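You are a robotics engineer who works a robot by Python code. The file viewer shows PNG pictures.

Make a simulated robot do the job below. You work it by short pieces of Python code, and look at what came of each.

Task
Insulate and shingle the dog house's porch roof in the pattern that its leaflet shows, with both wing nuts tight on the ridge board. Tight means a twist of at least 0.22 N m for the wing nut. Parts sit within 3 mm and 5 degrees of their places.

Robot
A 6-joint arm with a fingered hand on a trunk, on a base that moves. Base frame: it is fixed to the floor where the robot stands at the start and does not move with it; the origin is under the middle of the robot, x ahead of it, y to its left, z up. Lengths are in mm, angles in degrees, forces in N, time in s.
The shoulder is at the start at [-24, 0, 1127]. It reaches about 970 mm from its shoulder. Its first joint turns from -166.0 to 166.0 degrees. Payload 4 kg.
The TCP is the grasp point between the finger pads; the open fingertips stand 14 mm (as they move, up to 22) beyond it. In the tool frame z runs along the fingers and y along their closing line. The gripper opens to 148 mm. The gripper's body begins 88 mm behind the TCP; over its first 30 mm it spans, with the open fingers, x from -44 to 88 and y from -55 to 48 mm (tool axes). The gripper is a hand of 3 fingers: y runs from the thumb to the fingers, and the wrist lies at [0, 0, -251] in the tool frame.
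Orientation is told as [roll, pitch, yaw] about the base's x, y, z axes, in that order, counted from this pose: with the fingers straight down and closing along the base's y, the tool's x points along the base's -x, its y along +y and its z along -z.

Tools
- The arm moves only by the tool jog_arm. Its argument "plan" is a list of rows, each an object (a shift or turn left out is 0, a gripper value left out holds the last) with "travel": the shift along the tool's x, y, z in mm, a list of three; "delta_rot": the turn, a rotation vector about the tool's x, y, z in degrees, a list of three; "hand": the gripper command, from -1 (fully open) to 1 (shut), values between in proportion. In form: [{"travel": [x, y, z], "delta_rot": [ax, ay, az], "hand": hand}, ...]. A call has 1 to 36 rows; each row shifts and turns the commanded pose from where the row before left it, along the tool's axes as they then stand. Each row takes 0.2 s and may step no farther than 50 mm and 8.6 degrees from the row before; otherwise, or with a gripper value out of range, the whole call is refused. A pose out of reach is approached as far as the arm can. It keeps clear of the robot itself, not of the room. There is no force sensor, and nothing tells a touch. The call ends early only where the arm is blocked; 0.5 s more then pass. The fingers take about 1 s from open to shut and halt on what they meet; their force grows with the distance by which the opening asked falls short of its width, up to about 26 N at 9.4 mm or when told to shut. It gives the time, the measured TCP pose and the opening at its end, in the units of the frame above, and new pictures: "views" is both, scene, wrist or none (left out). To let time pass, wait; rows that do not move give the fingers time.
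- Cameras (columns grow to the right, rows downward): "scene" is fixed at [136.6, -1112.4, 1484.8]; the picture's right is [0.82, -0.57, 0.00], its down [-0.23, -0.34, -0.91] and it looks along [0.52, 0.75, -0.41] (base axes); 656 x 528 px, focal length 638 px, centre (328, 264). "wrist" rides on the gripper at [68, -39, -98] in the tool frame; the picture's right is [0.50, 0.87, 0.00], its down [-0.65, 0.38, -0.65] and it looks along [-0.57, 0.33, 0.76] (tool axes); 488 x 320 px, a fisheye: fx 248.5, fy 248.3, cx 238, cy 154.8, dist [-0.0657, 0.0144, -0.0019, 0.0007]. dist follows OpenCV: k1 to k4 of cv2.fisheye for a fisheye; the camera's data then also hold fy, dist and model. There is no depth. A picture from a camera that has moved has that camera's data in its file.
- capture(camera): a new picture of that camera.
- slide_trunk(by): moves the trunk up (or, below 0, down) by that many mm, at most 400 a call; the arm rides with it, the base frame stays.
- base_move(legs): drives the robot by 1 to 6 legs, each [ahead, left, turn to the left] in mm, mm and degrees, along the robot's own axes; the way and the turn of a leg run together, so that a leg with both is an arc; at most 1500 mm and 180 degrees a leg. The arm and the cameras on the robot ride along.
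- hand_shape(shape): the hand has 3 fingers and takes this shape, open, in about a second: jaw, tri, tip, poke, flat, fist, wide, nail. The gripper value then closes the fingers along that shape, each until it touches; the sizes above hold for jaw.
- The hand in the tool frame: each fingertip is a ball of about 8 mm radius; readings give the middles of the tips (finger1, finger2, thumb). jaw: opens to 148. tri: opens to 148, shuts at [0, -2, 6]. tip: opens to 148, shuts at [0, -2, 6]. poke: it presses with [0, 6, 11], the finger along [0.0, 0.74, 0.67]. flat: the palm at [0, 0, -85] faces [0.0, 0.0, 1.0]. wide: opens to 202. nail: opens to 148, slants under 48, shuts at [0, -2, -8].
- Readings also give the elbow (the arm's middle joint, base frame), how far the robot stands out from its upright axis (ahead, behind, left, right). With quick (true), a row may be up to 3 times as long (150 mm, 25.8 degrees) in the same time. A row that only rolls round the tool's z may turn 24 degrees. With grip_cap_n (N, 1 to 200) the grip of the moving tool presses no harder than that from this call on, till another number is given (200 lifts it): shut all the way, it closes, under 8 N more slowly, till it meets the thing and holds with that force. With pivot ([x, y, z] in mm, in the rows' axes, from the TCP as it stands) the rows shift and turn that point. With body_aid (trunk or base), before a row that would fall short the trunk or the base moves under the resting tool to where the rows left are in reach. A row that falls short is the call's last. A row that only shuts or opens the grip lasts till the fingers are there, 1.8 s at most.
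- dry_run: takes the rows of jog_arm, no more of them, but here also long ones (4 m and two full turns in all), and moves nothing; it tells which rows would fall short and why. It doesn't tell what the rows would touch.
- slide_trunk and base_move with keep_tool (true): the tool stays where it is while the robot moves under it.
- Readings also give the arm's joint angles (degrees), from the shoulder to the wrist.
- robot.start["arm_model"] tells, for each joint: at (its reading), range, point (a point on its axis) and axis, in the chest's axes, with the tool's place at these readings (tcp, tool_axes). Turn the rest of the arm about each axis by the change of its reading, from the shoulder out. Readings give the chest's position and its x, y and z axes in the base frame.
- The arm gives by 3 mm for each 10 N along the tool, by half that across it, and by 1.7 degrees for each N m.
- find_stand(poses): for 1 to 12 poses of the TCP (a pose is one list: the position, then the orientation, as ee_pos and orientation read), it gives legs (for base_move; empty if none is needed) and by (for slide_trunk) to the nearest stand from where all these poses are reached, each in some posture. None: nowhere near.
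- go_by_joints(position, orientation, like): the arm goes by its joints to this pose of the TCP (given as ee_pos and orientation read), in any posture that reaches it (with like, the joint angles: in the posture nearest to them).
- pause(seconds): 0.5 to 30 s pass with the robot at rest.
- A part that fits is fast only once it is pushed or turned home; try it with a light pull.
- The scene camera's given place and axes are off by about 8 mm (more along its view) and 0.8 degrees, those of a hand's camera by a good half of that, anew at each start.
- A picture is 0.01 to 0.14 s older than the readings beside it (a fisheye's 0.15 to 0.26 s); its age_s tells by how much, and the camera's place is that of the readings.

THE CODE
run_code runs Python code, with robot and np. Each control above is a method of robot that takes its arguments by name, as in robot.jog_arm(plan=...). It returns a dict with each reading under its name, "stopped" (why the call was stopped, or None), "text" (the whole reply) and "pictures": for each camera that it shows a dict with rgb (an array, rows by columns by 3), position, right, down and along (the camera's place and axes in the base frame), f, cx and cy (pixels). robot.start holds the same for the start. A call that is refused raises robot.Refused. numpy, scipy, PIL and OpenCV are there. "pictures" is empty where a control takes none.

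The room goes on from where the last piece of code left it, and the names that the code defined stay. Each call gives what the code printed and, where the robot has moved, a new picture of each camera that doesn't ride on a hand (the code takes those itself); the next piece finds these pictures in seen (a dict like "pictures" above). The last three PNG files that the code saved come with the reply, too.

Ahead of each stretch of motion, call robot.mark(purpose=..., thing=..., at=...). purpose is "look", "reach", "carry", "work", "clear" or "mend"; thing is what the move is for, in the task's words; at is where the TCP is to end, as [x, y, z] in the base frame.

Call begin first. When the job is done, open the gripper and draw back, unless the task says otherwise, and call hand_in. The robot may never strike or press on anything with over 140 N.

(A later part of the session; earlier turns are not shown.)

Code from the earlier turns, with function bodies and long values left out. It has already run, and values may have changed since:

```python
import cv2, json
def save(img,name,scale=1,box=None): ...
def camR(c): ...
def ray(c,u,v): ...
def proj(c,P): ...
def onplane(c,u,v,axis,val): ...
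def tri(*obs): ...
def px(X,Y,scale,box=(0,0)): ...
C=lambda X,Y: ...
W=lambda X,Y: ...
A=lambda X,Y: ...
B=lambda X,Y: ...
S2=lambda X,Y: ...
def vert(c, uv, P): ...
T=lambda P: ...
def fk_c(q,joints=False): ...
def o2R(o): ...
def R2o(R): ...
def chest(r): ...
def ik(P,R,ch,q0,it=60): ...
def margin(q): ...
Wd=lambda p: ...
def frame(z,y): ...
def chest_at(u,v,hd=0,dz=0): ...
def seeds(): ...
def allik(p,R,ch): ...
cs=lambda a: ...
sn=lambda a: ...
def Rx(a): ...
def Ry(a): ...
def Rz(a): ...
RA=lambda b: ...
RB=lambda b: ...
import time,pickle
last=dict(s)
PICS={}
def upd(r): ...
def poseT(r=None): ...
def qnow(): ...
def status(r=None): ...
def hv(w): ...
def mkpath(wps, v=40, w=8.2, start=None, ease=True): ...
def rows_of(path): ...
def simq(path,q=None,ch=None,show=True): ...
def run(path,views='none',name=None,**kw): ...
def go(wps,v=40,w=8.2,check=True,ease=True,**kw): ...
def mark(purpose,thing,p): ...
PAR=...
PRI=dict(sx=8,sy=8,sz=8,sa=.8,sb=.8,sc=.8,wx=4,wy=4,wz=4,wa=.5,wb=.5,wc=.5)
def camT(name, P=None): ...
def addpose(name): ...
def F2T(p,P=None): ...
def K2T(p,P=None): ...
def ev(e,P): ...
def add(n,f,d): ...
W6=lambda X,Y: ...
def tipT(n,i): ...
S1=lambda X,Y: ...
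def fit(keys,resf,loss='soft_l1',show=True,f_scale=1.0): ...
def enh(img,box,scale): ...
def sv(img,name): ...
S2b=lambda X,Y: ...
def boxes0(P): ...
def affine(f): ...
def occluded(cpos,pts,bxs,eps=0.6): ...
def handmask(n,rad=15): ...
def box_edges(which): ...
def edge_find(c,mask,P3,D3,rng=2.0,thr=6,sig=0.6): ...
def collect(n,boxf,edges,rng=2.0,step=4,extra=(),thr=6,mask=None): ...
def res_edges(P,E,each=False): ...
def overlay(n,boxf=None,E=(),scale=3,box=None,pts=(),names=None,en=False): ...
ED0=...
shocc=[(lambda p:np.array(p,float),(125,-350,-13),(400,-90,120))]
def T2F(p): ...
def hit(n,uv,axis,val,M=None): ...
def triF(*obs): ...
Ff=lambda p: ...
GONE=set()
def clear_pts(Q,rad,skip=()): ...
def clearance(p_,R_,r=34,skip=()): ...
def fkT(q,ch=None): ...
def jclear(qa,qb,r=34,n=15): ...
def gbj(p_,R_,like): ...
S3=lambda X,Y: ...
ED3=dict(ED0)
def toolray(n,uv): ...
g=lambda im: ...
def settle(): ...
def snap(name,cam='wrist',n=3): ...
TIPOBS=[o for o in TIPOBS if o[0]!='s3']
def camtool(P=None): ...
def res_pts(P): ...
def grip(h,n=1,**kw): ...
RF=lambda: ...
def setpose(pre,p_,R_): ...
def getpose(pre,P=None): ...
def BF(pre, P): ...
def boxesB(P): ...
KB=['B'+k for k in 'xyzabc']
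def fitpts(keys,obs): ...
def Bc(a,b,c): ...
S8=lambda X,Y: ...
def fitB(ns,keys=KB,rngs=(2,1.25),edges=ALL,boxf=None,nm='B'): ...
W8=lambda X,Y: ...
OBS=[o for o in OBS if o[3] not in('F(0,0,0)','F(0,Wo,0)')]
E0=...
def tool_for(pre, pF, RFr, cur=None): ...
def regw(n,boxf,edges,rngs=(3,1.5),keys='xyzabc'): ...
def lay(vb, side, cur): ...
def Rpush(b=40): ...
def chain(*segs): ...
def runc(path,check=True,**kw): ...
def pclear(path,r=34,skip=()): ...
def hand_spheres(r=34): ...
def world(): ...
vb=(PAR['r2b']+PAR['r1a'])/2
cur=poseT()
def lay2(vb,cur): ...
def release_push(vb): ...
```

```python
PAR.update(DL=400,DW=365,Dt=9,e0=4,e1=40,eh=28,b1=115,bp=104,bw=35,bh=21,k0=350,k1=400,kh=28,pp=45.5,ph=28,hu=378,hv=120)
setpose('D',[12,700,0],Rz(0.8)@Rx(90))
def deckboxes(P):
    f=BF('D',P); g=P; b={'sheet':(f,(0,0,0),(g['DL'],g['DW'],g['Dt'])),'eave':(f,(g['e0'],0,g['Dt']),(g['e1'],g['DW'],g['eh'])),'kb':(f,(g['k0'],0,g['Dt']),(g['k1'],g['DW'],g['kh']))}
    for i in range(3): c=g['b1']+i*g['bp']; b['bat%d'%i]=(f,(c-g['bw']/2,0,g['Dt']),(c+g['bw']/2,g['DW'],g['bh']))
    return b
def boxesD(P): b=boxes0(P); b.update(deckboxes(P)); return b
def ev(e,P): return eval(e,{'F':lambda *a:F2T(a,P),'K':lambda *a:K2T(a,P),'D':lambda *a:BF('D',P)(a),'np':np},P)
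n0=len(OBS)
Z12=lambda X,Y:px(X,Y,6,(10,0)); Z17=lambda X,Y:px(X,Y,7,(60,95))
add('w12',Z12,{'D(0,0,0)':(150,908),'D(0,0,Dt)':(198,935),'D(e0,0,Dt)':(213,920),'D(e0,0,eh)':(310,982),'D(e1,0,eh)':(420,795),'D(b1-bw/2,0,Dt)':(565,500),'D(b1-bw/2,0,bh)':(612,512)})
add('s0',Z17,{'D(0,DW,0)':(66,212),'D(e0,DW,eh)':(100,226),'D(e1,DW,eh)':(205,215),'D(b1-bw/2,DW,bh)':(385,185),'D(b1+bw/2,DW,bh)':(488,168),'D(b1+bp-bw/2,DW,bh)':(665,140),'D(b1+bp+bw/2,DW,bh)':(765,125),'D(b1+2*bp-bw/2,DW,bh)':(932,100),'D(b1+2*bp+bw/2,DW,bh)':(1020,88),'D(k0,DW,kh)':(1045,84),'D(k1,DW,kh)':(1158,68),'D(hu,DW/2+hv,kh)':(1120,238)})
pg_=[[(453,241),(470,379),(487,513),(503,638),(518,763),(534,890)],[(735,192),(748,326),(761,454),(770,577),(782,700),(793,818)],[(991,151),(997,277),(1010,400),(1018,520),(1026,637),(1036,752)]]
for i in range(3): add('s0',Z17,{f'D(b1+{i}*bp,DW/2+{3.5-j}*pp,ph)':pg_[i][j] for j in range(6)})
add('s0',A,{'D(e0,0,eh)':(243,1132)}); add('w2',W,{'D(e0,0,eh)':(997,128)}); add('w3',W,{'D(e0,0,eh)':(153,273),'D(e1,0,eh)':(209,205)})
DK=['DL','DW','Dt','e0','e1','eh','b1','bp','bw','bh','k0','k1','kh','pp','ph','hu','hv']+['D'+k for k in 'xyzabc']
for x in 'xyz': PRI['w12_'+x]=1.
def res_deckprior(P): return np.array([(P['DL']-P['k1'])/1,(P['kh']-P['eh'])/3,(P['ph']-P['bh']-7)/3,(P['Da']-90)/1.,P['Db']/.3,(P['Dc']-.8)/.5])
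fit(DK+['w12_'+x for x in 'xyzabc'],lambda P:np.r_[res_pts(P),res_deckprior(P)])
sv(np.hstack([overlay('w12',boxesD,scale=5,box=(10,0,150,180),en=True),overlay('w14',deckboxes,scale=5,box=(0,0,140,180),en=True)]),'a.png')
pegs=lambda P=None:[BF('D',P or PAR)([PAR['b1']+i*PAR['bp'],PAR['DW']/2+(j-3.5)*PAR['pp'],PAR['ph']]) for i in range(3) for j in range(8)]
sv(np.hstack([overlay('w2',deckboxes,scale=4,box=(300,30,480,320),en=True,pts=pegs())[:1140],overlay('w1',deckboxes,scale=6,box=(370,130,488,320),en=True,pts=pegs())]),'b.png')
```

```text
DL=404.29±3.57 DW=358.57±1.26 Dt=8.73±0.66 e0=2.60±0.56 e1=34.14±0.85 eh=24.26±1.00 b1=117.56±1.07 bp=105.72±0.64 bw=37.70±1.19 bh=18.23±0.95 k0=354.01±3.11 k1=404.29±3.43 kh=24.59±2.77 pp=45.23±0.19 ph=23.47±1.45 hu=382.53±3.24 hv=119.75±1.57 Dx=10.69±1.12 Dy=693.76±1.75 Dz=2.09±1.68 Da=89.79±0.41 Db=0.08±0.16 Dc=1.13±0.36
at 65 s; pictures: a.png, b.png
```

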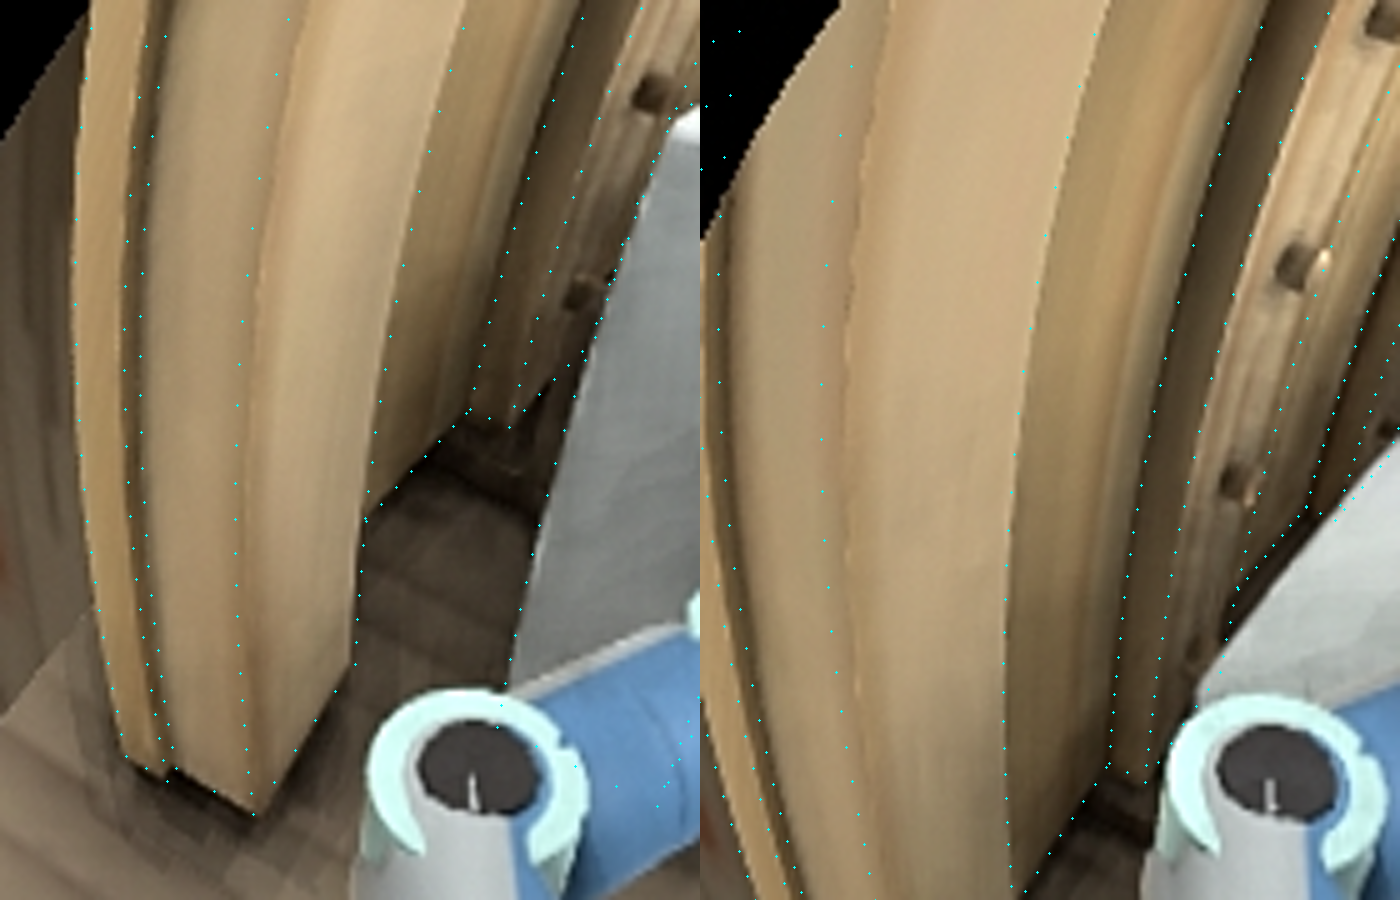

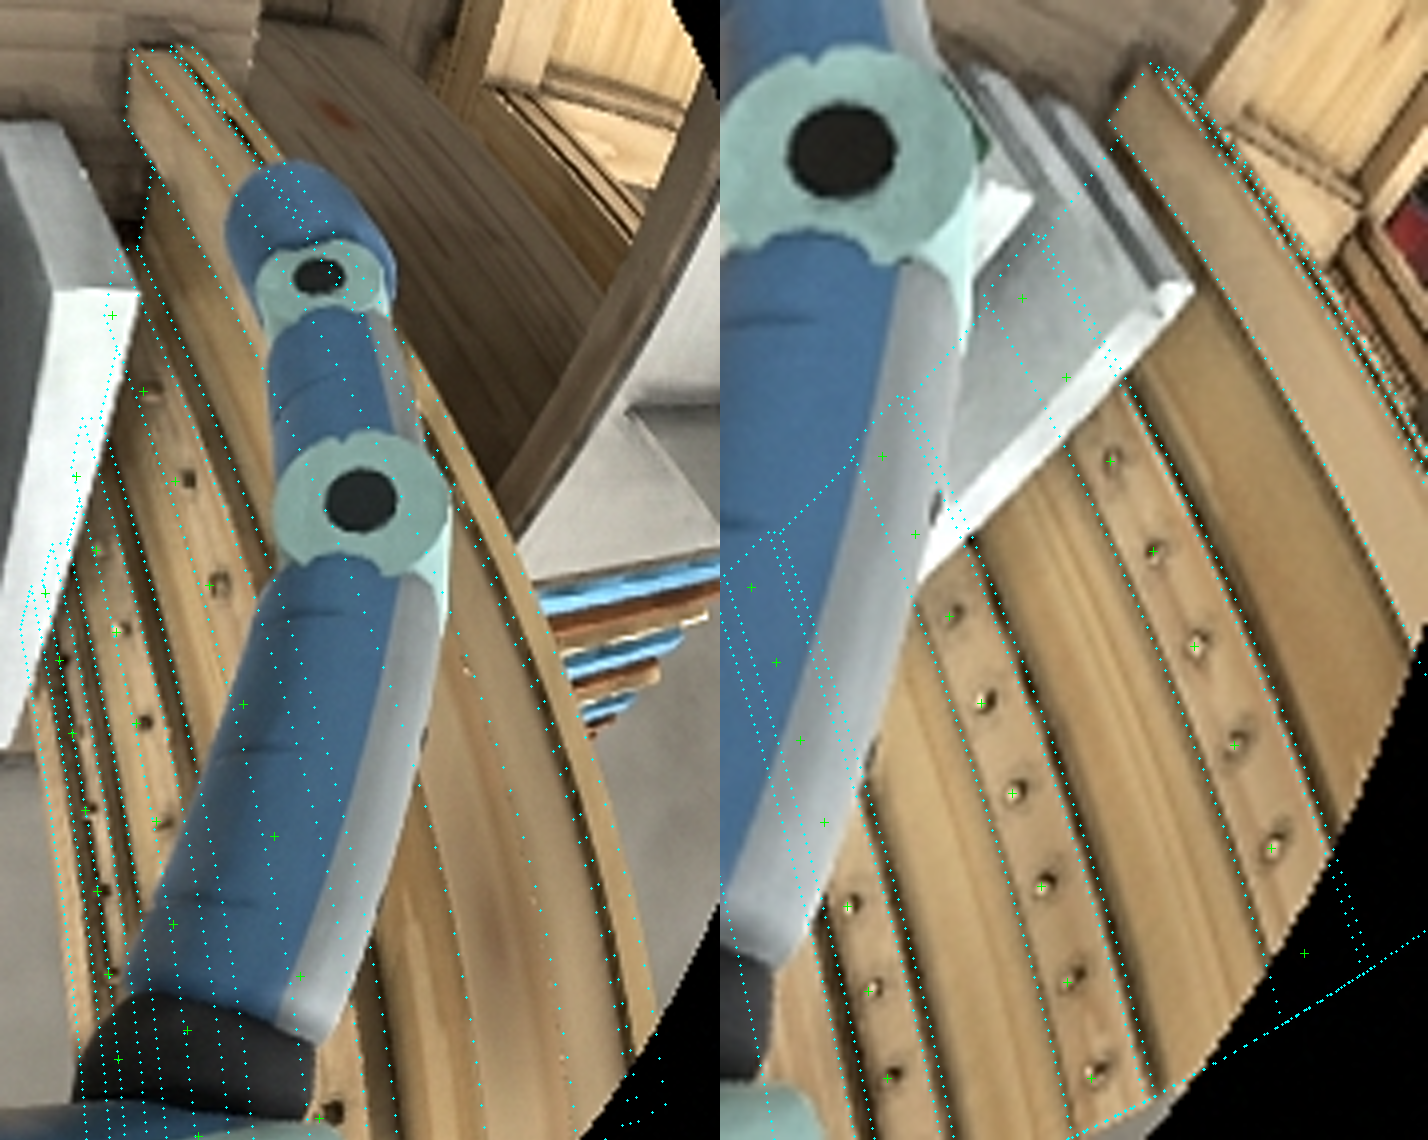

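```python
def world():
    b=boxes0(PAR); b['table']=(Ff,(-22,-385,-50),(680,735,-9)); b['leaf']=(Ff,(440,30,0),(660,450,380))
    b['shF']=(Ff,(110,-305,0),(215,-85,128)); b['shB']=(Ff,(272,-345,0),(375,-85,128)); b['rack']=(Ff,(105,450,0),(335,720,40))
    b.update(deckboxes(PAR))
    for k in GONE: b.pop(k,None)
    return b
for yaw,beta in((8,12),(10,12),(10,16),(12,14)):
    Rg=Rz(yaw)@RB(beta); pg=K2T([PAR['iu']+10,PAR['i3v']+PAR['it']/2+7.8,55])
    tips=[T2F(pg+Rg@np.array([33.5*cs(a),33.5*sn(a),6])) for a in(30,150,270)]
    print(yaw,beta,clearance(pg,Rg,33.5,skip=('ins3',)),clearance(pg,Rg,33.5,skip=('ins3','eave','sheet')),tips,[q.round() for q in allik(pg,Rg,chest(last)) if q[4]<0])
print(T2F(K2T([50,PAR['i3v'],0])),T2F(K2T([50,PAR['i3v']+PAR['it'],0])))
```

```text
8 12 (-1.0, 'eave', 18) (11.8, 'table', 46) [array([ 56.4, 654.5,  25.4]), array([ 68.3, 656.4,  82.1]), array([ 70.2, 605.8,  53.8])] [array([-32.,  54., 118.,  14., -77., -94.])]
10 12 (0.2, 'eave', 18) (9.6, 'table', 46) [array([ 55.9, 654.4,  25.4]), array([ 67.7, 656.7,  82.1]), array([ 71.3, 606.2,  53.8])] [array([-31.,  54., 118.,  11., -77., -94.])]
10 16 (-0.5, 'eave', 18) (16.2, 'table', 46) [array([ 53.8, 654. ,  25.5]), array([ 69.5, 657.1,  81.2]), array([ 71.2, 606.2,  53.3])] [array([-31.,  51., 119.,  12., -71., -95.])]
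12 14 (1.1, 'eave', 18) (10.6, 'table', 46) [array([ 54.3, 654.1,  25.4]), array([ 68. , 657.2,  81.7]), array([ 72.4, 606.7,  53.5])] [array([-29.,  53., 119.,   8., -74., -94.])]
[ 49.6 615.7   0. ] [ 49.2 644.4   0. ]
at 65 s; pictures: none, as the robot has not moved
```

```python
Rg=Rz(10)@RB(14); pg=K2T([PAR['iu']+10,PAR['i3v']+PAR['it']/2+7.6,55])
path=mkpath([(F2T([-25,250,100]),Rpush(32),hv(30)),(F2T([-35,480,100]),Rx(35)@Rz(5)@RB(20),hv(54)),(pg-[72,14,-6],Rg),(pg-[34,1,0],Rg)],v=42,w=7.5)
print(pclear(path[3:]))
mark('reach','insulation board',pg)
runc(path)
c=snap('w18'); snap('s18','scene'); status(); addpose('w18')
sv(overlay('w18',boxesD,pts=[tipT('w18',i) for i in range(3)],names=['ins3','ridge','eave','sheet','bat0','bat1','bat2','kb','sideL']),'a.png'); sv(overlay('s18',None,scale=7,box=(0,170,200,340),pts=[tipT('s18',i) for i in range(3)]),'b.png')
print([T2F(tipT('w18',i)) for i in range(3)])
```

```text
(3.1, 'eave', 22)
rows 18 err 0.0 margin 5 max dq [7. 4. 8. 8. 7. 9.] end [-32.  52. 124.  13. -79. -93.]
t 69.3 T [ 59.4 635.3  44.1] z [0.955, 0.169, -0.242] y [-0.173, 0.985, 0.004] w 53.3 q [-32.  53. 124.  13. -79. -93.] stop None
t 69.8 T [ 59.4 635.2  44. ] z [0.955, 0.169, -0.244] y [-0.173, 0.985, 0.005] w 53.8 q [-32.  53. 124.  13. -79. -93.] stop None
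[array([ 20. , 655.8,  21.5]), array([ 35.3, 657.1,  78.4]), array([ 36.9, 605.3,  50.6])]
at 70 s; pictures: scene, a.png, b.png
```

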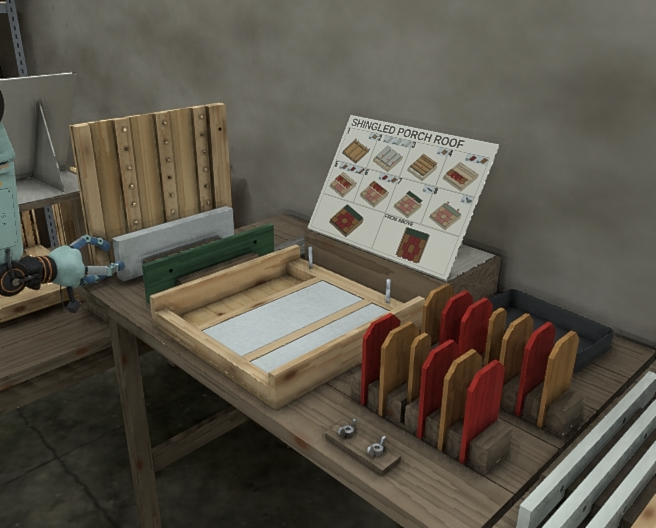

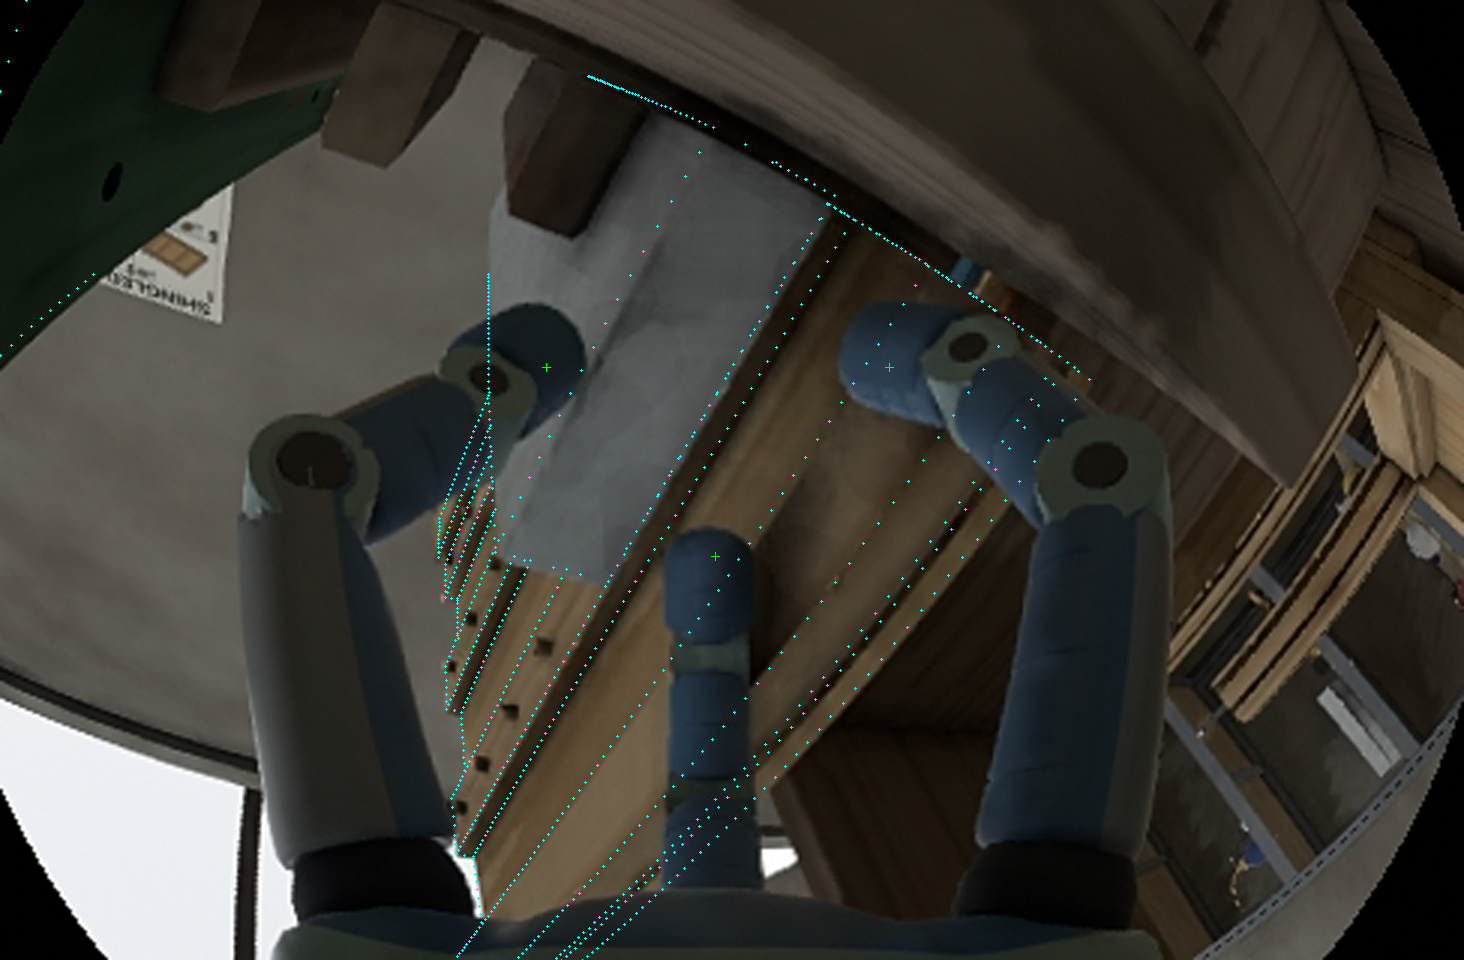

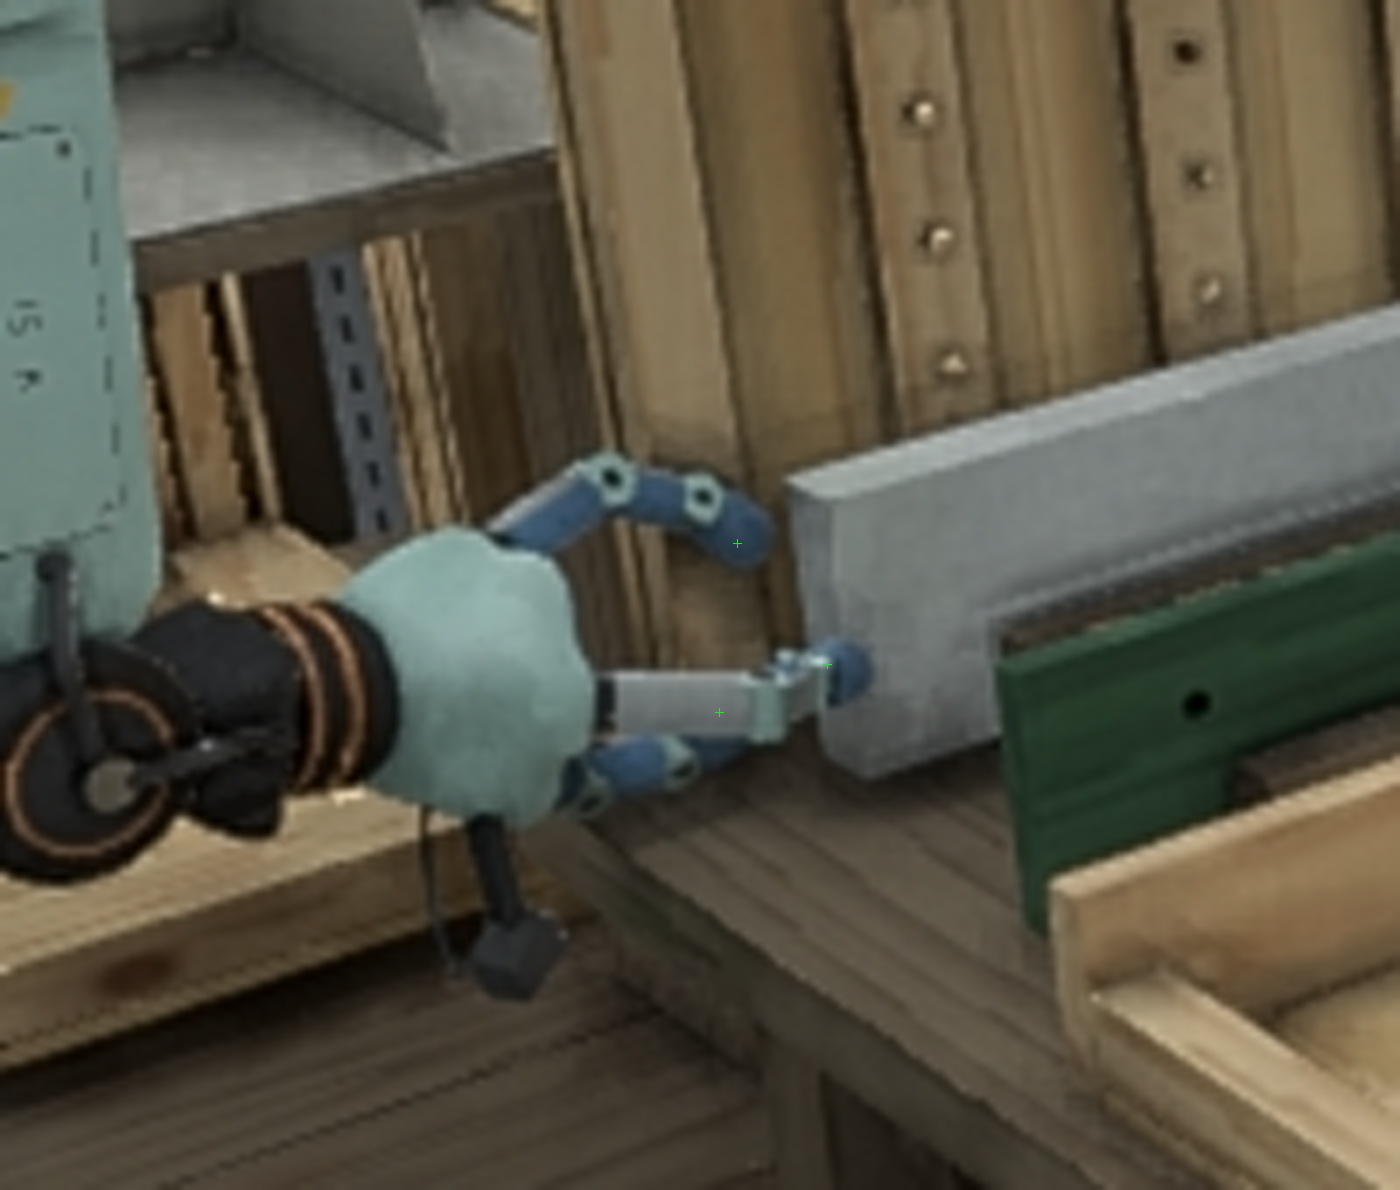

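```python
ED18=dict(ins3='h00 h01 v00 v01 u01',eave='v01 v11',sheet='v00',bat0='v01')
EDdeck=dict(eave='v01 v11 u01',sheet='v00 v01',bat0='v01 v11',bat1='v01 v11',bat2='v01',kb='v01 v11')
add('w18',W,{'K(iu,i3v+it,0)':(834,211),'K(iu,i3v+it,i3h)':(609,584),'K(iu,i3v,i3h)':(503,562)})
for x in 'xyz': PRI['w18_'+x]=.8; PRI['w12_'+x]=.8; PRI['w15_'+x]=.8; PRI['w8_'+x]=.8
PRI.update(wx=5,wy=5,wz=8)
def res_pts(P):
    cams={n:camT(n,P) for n in {o[0] for o in OBS}|{o[0] for o in TIPOBS}}; ct=camtool(P)
    r=[(proj(cams[n],ev(e,P))[0]-uv)/0.5 for n,e,uv,_ in OBS]+[((proj(cams[n],tipT(n,i))[0]-uv)/0.8 if n[0]=='s' else (proj(ct,PICS[n]['tips'][i])[0]-uv)/2.0) for n,i,uv in TIPOBS]
    return np.concatenate(r)
Z18=lambda X,Y:px(X,Y,7,(0,170)); Z3=lambda X,Y:px(X,Y,8,(40,220))
TIPOBS+=[('s18',1,Z18(745,540)),('s18',2,Z18(843,670)),('s3',1,Z3(645,610)),('s3',2,Z3(545,443))]
GK=[k for k in PAR if not k.startswith('B') and not k.startswith('w9')]
Efix=[e for e in E0 if e[0]=='w8']+collect('w15',boxesB,dict(railF='v01 v11',sideR='u11 h11',raf2='u11'),1.5)
Efix=[(e[0],boxes0)+e[2:] for e in Efix]
t0=time.time()
for rng in(4,1.5):
    E0=sum([collect(n,boxes0,ED3 if n in('w3','w4') else ED0,1.25,extra=shocc) for n in('w0','w1','w2','w3','w4','s0')],[])+Efix
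    E0+=collect('w18',boxesD,ED18,rng)+collect('w12',boxesD,dict(EDdeck,ins3='h01 v00 v01 h00',sideL='u01'),rng)+collect('w3',boxesD,dict(eave='v01 v11',sheet='v00'),2)+collect('w1',boxesD,dict(eave='v11',bat0='v11',bat1='v11'),1.5)
    fit(GK,lambda P:np.r_[res_pts(P)*0.6,res_edges(P,E0),res_deckprior(P)],show=rng<2)
print(time.time()-t0)
print([(e[0],e[2],e[6],round(float(d.mean()),2)) for e,d in zip(E0,res_edges(PAR,E0,True)) if abs(d.mean())>0.5])
print({k:round(v,2) for k,v in PAR.items() if '_' in k and k[-1] in 'xyz'})
print(camtool()['position'])
print([T2F(tipT('w18',i)+[PAR['w18_'+x] for x in 'xyz']) for i in range(3)],T2F(K2T([50,PAR['i3v'],0])),T2F(K2T([50,PAR['i3v']+PAR['it'],0])),T2F(BF('D',PAR)([20,50,PAR['eh']])))
```

```text
ox=23.04±0.72 oy=-2.38±0.73 oz=-6.60±0.59 yaw=-0.93±0.07 L=402.53±0.73 Wo=398.40±0.59 ts=15.00±0.15 hs=60.34±0.26 hr=28.50±0.26 hf=-1.61±0.76 uf=25.11±0.13 ub=356.05±0.65 r2a=101.91±0.24 r2b=124.09±0.26 r1a=254.50±0.43 r1b=276.28±0.45 su=380.06±1.51 sv1=79.44±1.16 sv2=320.74±1.32 sh=81.79±1.24 iu=49.81±0.25 iL=328.46±0.66 it=28.64±0.07 i1v=512.11±0.72 i1h=81.91±0.21 i2v=565.12±0.80 i2h=127.46±0.29 i3v=618.20±0.88 i3h=102.33±0.26 gu=32.05±0.26 gL=363.55±0.74 gv=474.01±0.68 gt=13.61±0.10 gh=92.11±0.27 ryaw=0.79±0.03 sx=3.60±1.75 sy=-4.56±1.09 sz=-7.73±2.10 sa=-0.37±0.04 sb=0.93±0.07 sc=-0.03±0.04 wx=-0.33±0.46 wy=-4.95±0.54 wz=-10.53±0.75 wa=-0.55±0.07 wb=0.12±0.06 wc=-0.00±0.06 hb=-10.42±0.73 DL=401.78±4.06 DW=361.25±1.27 Dt=8.93±0.17 e0=4.77±0.48 e1=33.57±0.43 eh=25.24±0.48 b1=113.07±0.73 bp=104.60±0.68 bw=37.86±0.76 bh=21.14±1.02 k0=351.62±3.61 k1=401.78±3.93 kh=25.98±2.99 pp=45.84±0.33 ph=30.35±1.66 hu=380.41±3.85 hv=120.35±2.44 Dx=11.62±0.61 Dy=696.65±1.22 Dz=0.75±0.92 Da=90.17±0.13 Db=0.10±0.13 Dc=1.06±0.44
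261.9821951389313
[('w0', 'raf1', 'u11', -0.74), ('w0', 'ridge', 'h01', 0.65), ('w2', 'raf1', 'u01', 0.53), ('w3', 'sideR', 'u11', -0.84), ('w3', 'sideL', 'h11', 0.73), ('w3', 'ins1', 'u11', -0.77), ('w4', 'sideR', 'u11', -0.7), ('w4', 'ins1', 'h00', 0.68), ('w4', 'ins2', 'v00', 0.52), ('s0', 'ridge', 'h00', -1.07), ('w3', 'eave', 'v01', 0.63)]
{'w0_x': 0.01, 'w0_y': 0.84, 'w0_z': -0.44, 'w1_x': -0.7, 'w1_y': -0.64, 'w1_z': 1.41, 'w2_x': -0.21, 'w2_y': -3.51, 'w2_z': 2.14, 'w3_x': -0.24, 'w3_y': -0.18, 'w3_z': 0.79, 'w4_x': 0.97, 'w4_y': -1.4, 'w4_z': -1.6, 'w8_x': 0.0, 'w8_y': 0.37, 'w8_z': -1.64, 'w9_x': -7.18, 'w9_y': 0.67, 'w9_z': -2.04, 'w12_x': 0.03, 'w12_y': 1.23, 'w12_z': 1.91, 'w15_x': -0.44, 'w15_y': -0.41, 'w15_z': -1.0, 'w18_x': 0.08, 'w18_y': 0.2, 'w18_z': 0.06}
[  77.   -44.8 -102.4]
[array([ 21. , 655.7,  20.3]), array([ 36.4, 657. ,  77.3]), array([ 38. , 605.2,  49.5])] [ 49.6 615.8   0. ] [ 49.2 644.5   0. ] [ 32.2 671.6  50.6]
at 70 s; pictures: none, as the robot has not moved
```

```python
pg=K2T([PAR['iu']+10,PAR['i3v']+PAR['it']/2+7.8,54])
go([(pg,Rg)],v=10)
grip(hv(27)); snap('w19'); print(last['fingertips']); pgrasp,Rgrasp=poseT()
mark('carry','insulation board',F2T([-18,330,55]))
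go([(pgrasp+[1,-1,62],Rz(9.5)@RB(8))],v=14)
c=snap('w20'); snap('s20','scene'); status(); print(last['fingertips'])
sv(np.vstack([overlay('w19',scale=2),overlay('w20',scale=2)]),'a.png'); sv(overlay('s20',scale=6,box=(40,130,280,330)),'b.png')
```

```text
rows 5 err 0.1 margin 23 max dq [0. 0. 1. 0. 1. 0.] end [-31.  53. 119.  12. -75. -94.]
t 71.1 T [ 95.1 631.8  51.5] z [0.955, 0.169, -0.242] y [-0.173, 0.985, 0.003] w 53.7 q [-30.  52. 118.  11. -74. -94.] stop None
t 72.2 T [ 95.5 631.5  51.4] z [0.957, 0.161, -0.24] y [-0.167, 0.986, -0.005] w 37.8 q [-31.  52. 118.  12. -74. -95.] stop None
[[8.9, 14.0, 0.5], [-10.3, 11.9, 0.9], [0.3, -27.7, 4.6]]
[[8.1, 12.5, 1.4], [-10.3, 11.9, 0.9], [-0.2, -27.7, 5.4]]
rows 6 err 0.1 margin 25 max dq [0. 1. 1. 0. 1. 0.] end [-31.  46. 122.  12. -78. -95.]
t 74.4 T [ 96.7 631.9 113. ] z [0.975, 0.165, -0.146] y [-0.167, 0.986, 0.003] w 39.4 q [-31.  46. 122.  12. -77. -95.] stop None
t 75.3 T [ 96.6 632.1 112.8] z [0.975, 0.167, -0.144] y [-0.168, 0.986, 0.003] w 39.4 q [-31.  46. 122.  12. -77. -95.] stop None
[[9.1, 9.4, 1.3], [-11.4, 8.7, 0.9], [0.5, -29.4, 4.7]]
at 76 s; pictures: scene, a.png, b.png
```

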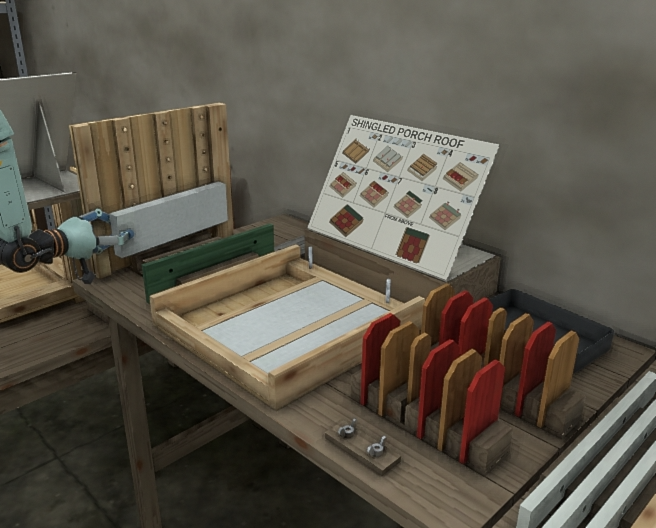

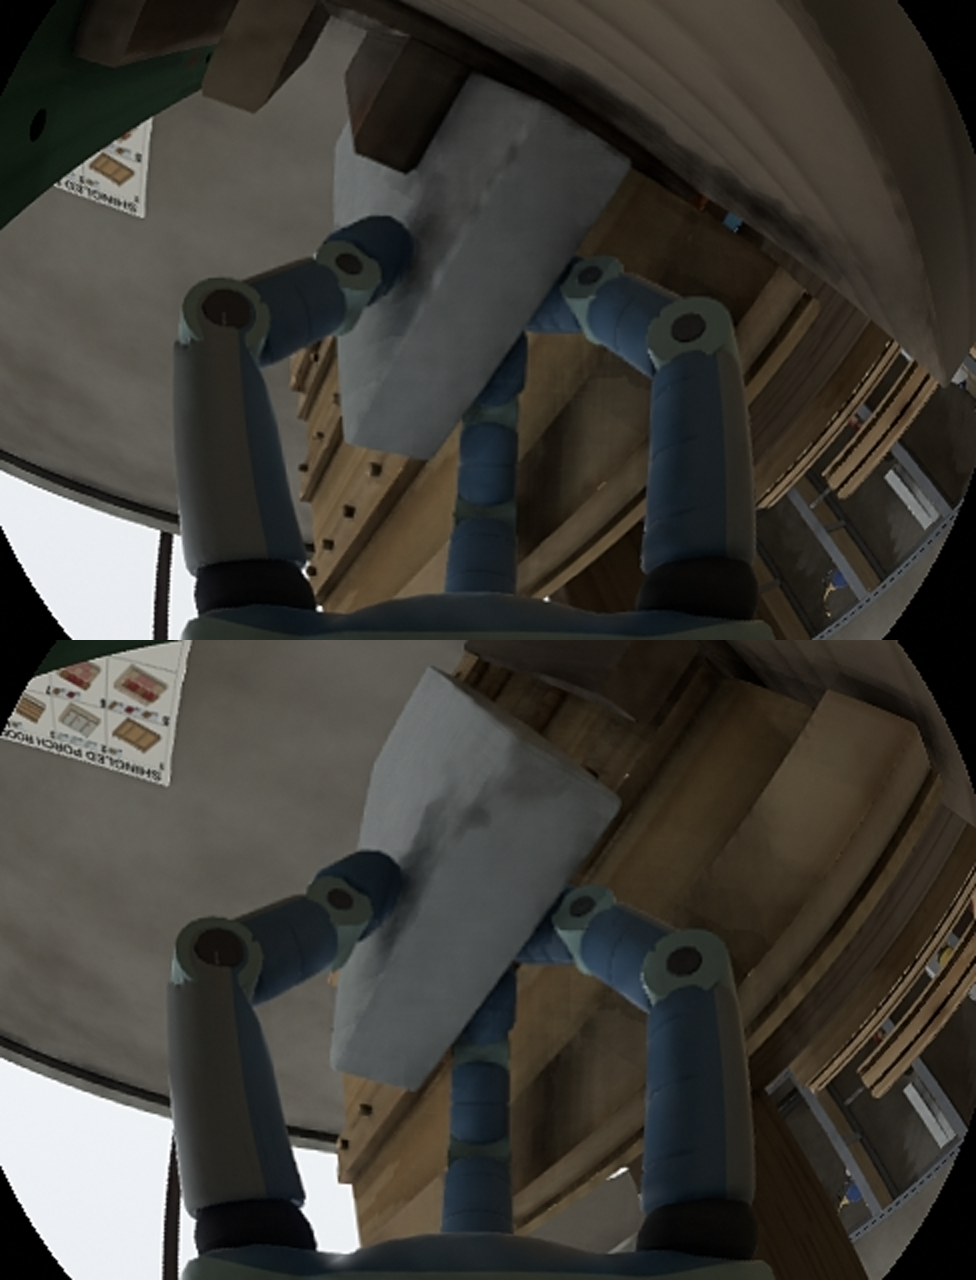

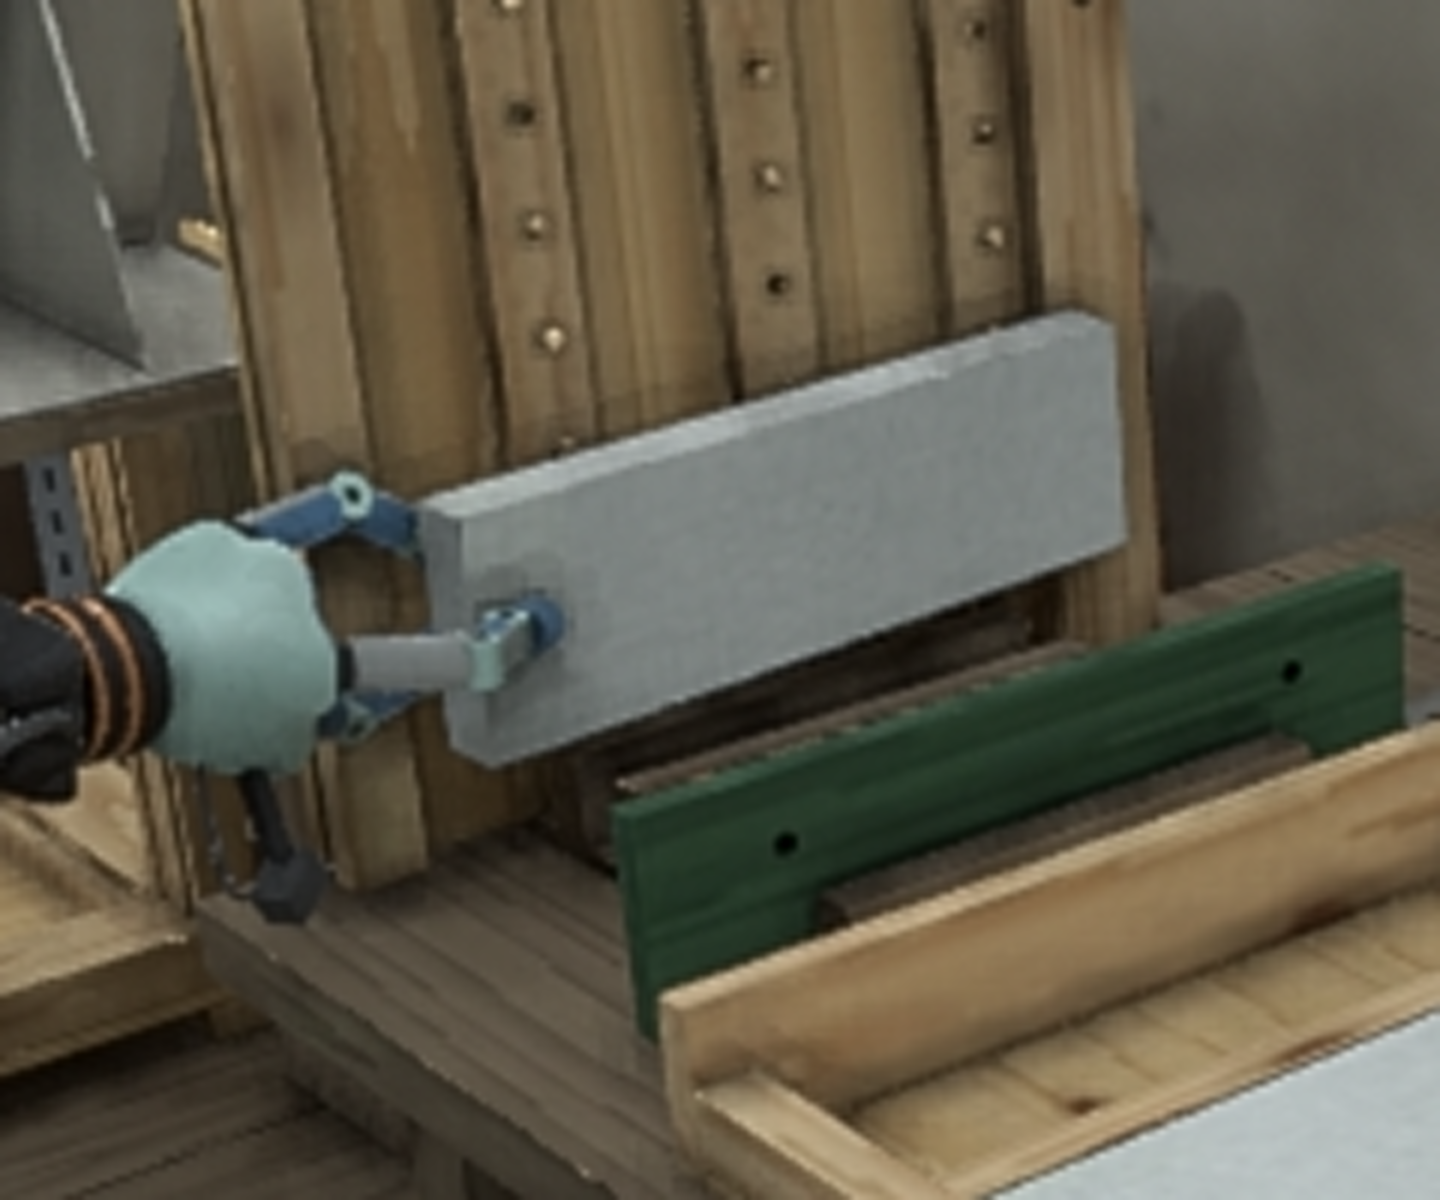

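```python
RK=Rz(PAR['yaw']+PAR['ryaw']); Rflat=Rz(-4)@Rx(90)@RK.T@Rgrasp
GONE.add('ins3'); vb=(PAR['r1b']+PAR['Wo']-PAR['ts'])/2
p_,R_=poseT(); hov=F2T([-10,vb-2,98])
go([(p_+[-8,-60,40],Rx(8)@R_),(np.array([55,470,172.]),Rx(40)@Ry(3)@R_),(F2T([0,370,140]),RF()@Rx(-15)@Ry(2)@Rflat),(hov,RF()@Ry(1.5)@Rflat)],v=36,w=7)
c=snap('w21'); snap('s21','scene'); status(); print(last['fingertips'])
PAR['Bw']=PAR['i3h']; setpose('B',[-27,vb,73],Ry(1)); addpose('w21')
sv(overlay('w21',boxesB,scale=3),'a.png'); sv(overlay('s21',boxesB,scale=4,box=(130,200,450,440)),'b.png')
```

```text
rows 15 err 0.0 margin 6 max dq [4. 5. 3. 5. 3. 8.] end [  18.   60.  125.  -38. -109.   -8.]
t 79.0 T [ 17.  325.6  91.1] z [0.978, 0.158, 0.139] y [-0.145, 0.025, 0.989] w 37.7 q [  18.   60.  125.  -38. -109.   -8.] stop None
t 79.5 T [ 17.1 325.9  91.2] z [0.977, 0.158, 0.141] y [-0.146, 0.025, 0.989] w 37.7 q [  18.   60.  125.  -38. -109.   -8.] stop None
[[5.4, 10.5, 0.0], [-5.7, 9.6, -0.8], [0.2, -28.6, 5.1]]
at 79 s; pictures: scene, a.png, b.png
```

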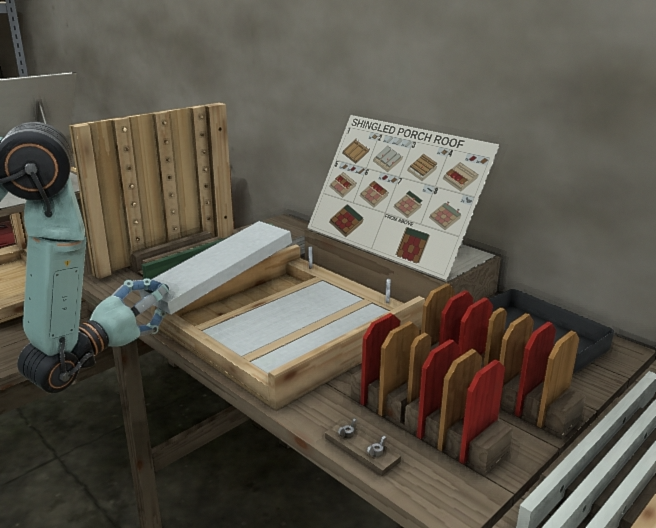

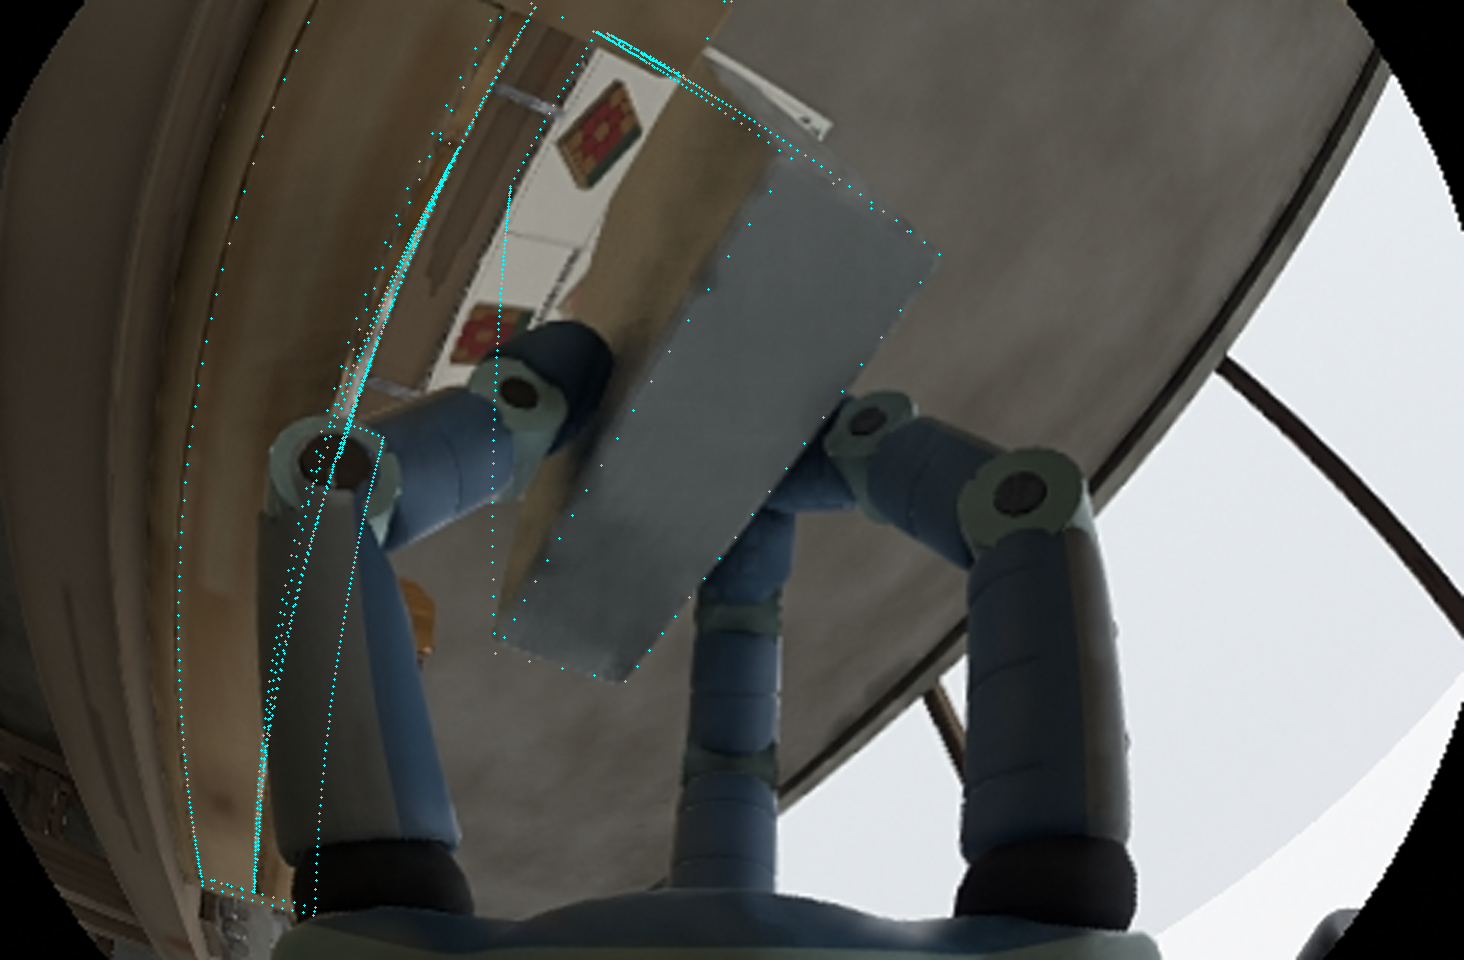

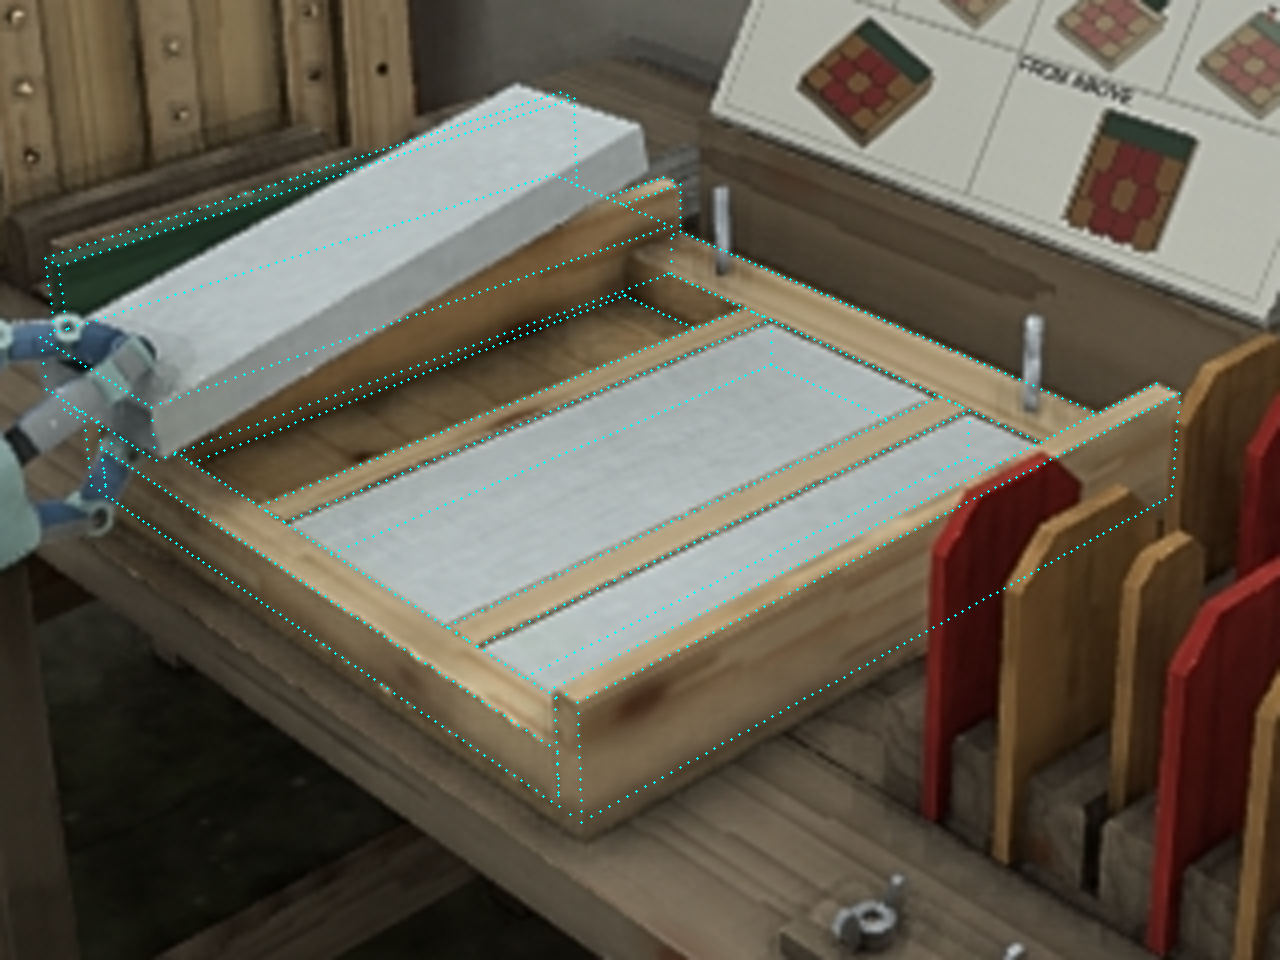

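```python
setpose('B',[-27,vb,73],Rz(3)@Ry(-10))
fitpts(KB,[('s21',Bc(0,-1,0),S8(163,460)),('s21',Bc(0,-1,1),S8(155,408)),('s21',Bc(1,-1,1),S8(641,126)),('s21',Bc(1,1,1),S8(517,83)),('s21',Bc(1,-1,0),S8(648,170)),('w21',Bc(0,1,0),W(775,155)),('w21',Bc(0,1,1),W(937,251)),('w21',Bc(0,-1,0),W(492,635)),('w21',Bc(0,-1,1),W(622,684)),('w21',Bc(1,1,0),W(684,60))])
E=fitB(['s21','w21'],KB+['Bw'],rngs=(2,1.25))
print('near',T2F(Bc(0,0,0)(PAR)),'far',T2F(Bc(1,0,0)(PAR)),vb,T2F(poseT()[0]))
pt,R_=tool_for('B',[-27,vb-1,66],Rz(-0.3)@Ry(0.3))
go([(pt,R_)],v=12,w=3)
c=snap('w22'); snap('s22','scene'); status(); addpose('w22')
setpose('B',[-27,vb-1,66],Rz(-0.3)@Ry(0.3))
E=fitB(['s22','w22'],KB,rngs=(4,2,1.25))
print('near',T2F(Bc(0,0,0)(PAR)),'far',T2F(Bc(1,0,0)(PAR)),vb,T2F(poseT()[0]))
sv(overlay('w22',boxesB,scale=3),'a.png'); sv(overlay('s22',boxesB,scale=5,box=(100,200,380,400),names=['B']),'b.png')
```

```text
Bx=-24.45±0.62 By=329.31±0.46 Bz=71.57±0.38 Ba=-1.16±0.32 Bb=-9.11±0.19 Bc=2.46±0.50
Bx=-25.60±0.13 By=329.99±0.10 Bz=71.19±0.08 Ba=-0.89±0.07 Bb=-9.09±0.03 Bc=2.86±0.03 Bw=102.29±0.17
[('s21', 'u00', 47, 0.16), ('s21', 'u01', 46, -0.01), ('s21', 'u11', 42, 0.01), ('s21', 'v01', 2, -0.09), ('s21', 'v11', 10, 0.02), ('s21', 'h00', 2, 0.09), ('s21', 'h10', 3, 0.02), ('w21', 'u00', 21, 0.04), ('w21', 'u10', 9, -0.19), ('w21', 'u11', 22, 0.18), ('w21', 'v00', 27, -0.07), ('w21', 'v01', 30, 0.19), ('w21', 'v10', 17, 0.06), ('w21', 'h00', 9, -0.06), ('w21', 'h01', 2, 0.1), ('w21', 'h11', 5, 0.05)]
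near [-25.6 330.   71.2] far [298.3 346.2 123.1] 329.837220213003 [-11.3 328.2  97.8]
rows 5 err 0.1 margin 6 max dq [0. 1. 1. 1. 2. 1.] end [  16.   55.  130.  -33. -100.   -5.]
t 81.0 T [ 20.7 321.8  83.7] z [0.994, 0.104, -0.016] y [0.015, 0.009, 1.0] w 37.5 q [  16.   55.  129.  -33. -100.   -5.] stop None
t 81.5 T [ 20.7 321.8  83.7] z [0.994, 0.104, -0.016] y [0.015, 0.009, 1.0] w 37.5 q [  16.   55.  129.  -33. -100.   -5.] stop None
Bx=-25.80±0.11 By=329.24±0.09 Bz=65.85±0.06 Ba=0.37±0.07 Bb=0.16±0.03 Bc=-0.23±0.05
[('s22', 'u00', 45, -0.04), ('s22', 'u01', 44, -0.21), ('s22', 'u11', 39, 0.01), ('s22', 'v01', 2, -0.24), ('s22', 'v11', 10, 0.03), ('s22', 'h10', 3, 0.23), ('w22', 'u00', 27, -0.09), ('w22', 'u10', 3, -0.39), ('w22', 'u11', 27, 0.12), ('w22', 'v00', 26, -0.17), ('w22', 'v01', 21, 0.13), ('w22', 'v10', 14, 0.07), ('w22', 'h00', 12, -0.05), ('w22', 'h01', 4, 0.22)]
near [-25.8 329.2  65.9] far [302.6 327.9  64.9] 329.837220213003 [ -7.6 324.1  90.3]
at 81 s; pictures: scene, a.png, b.png
```

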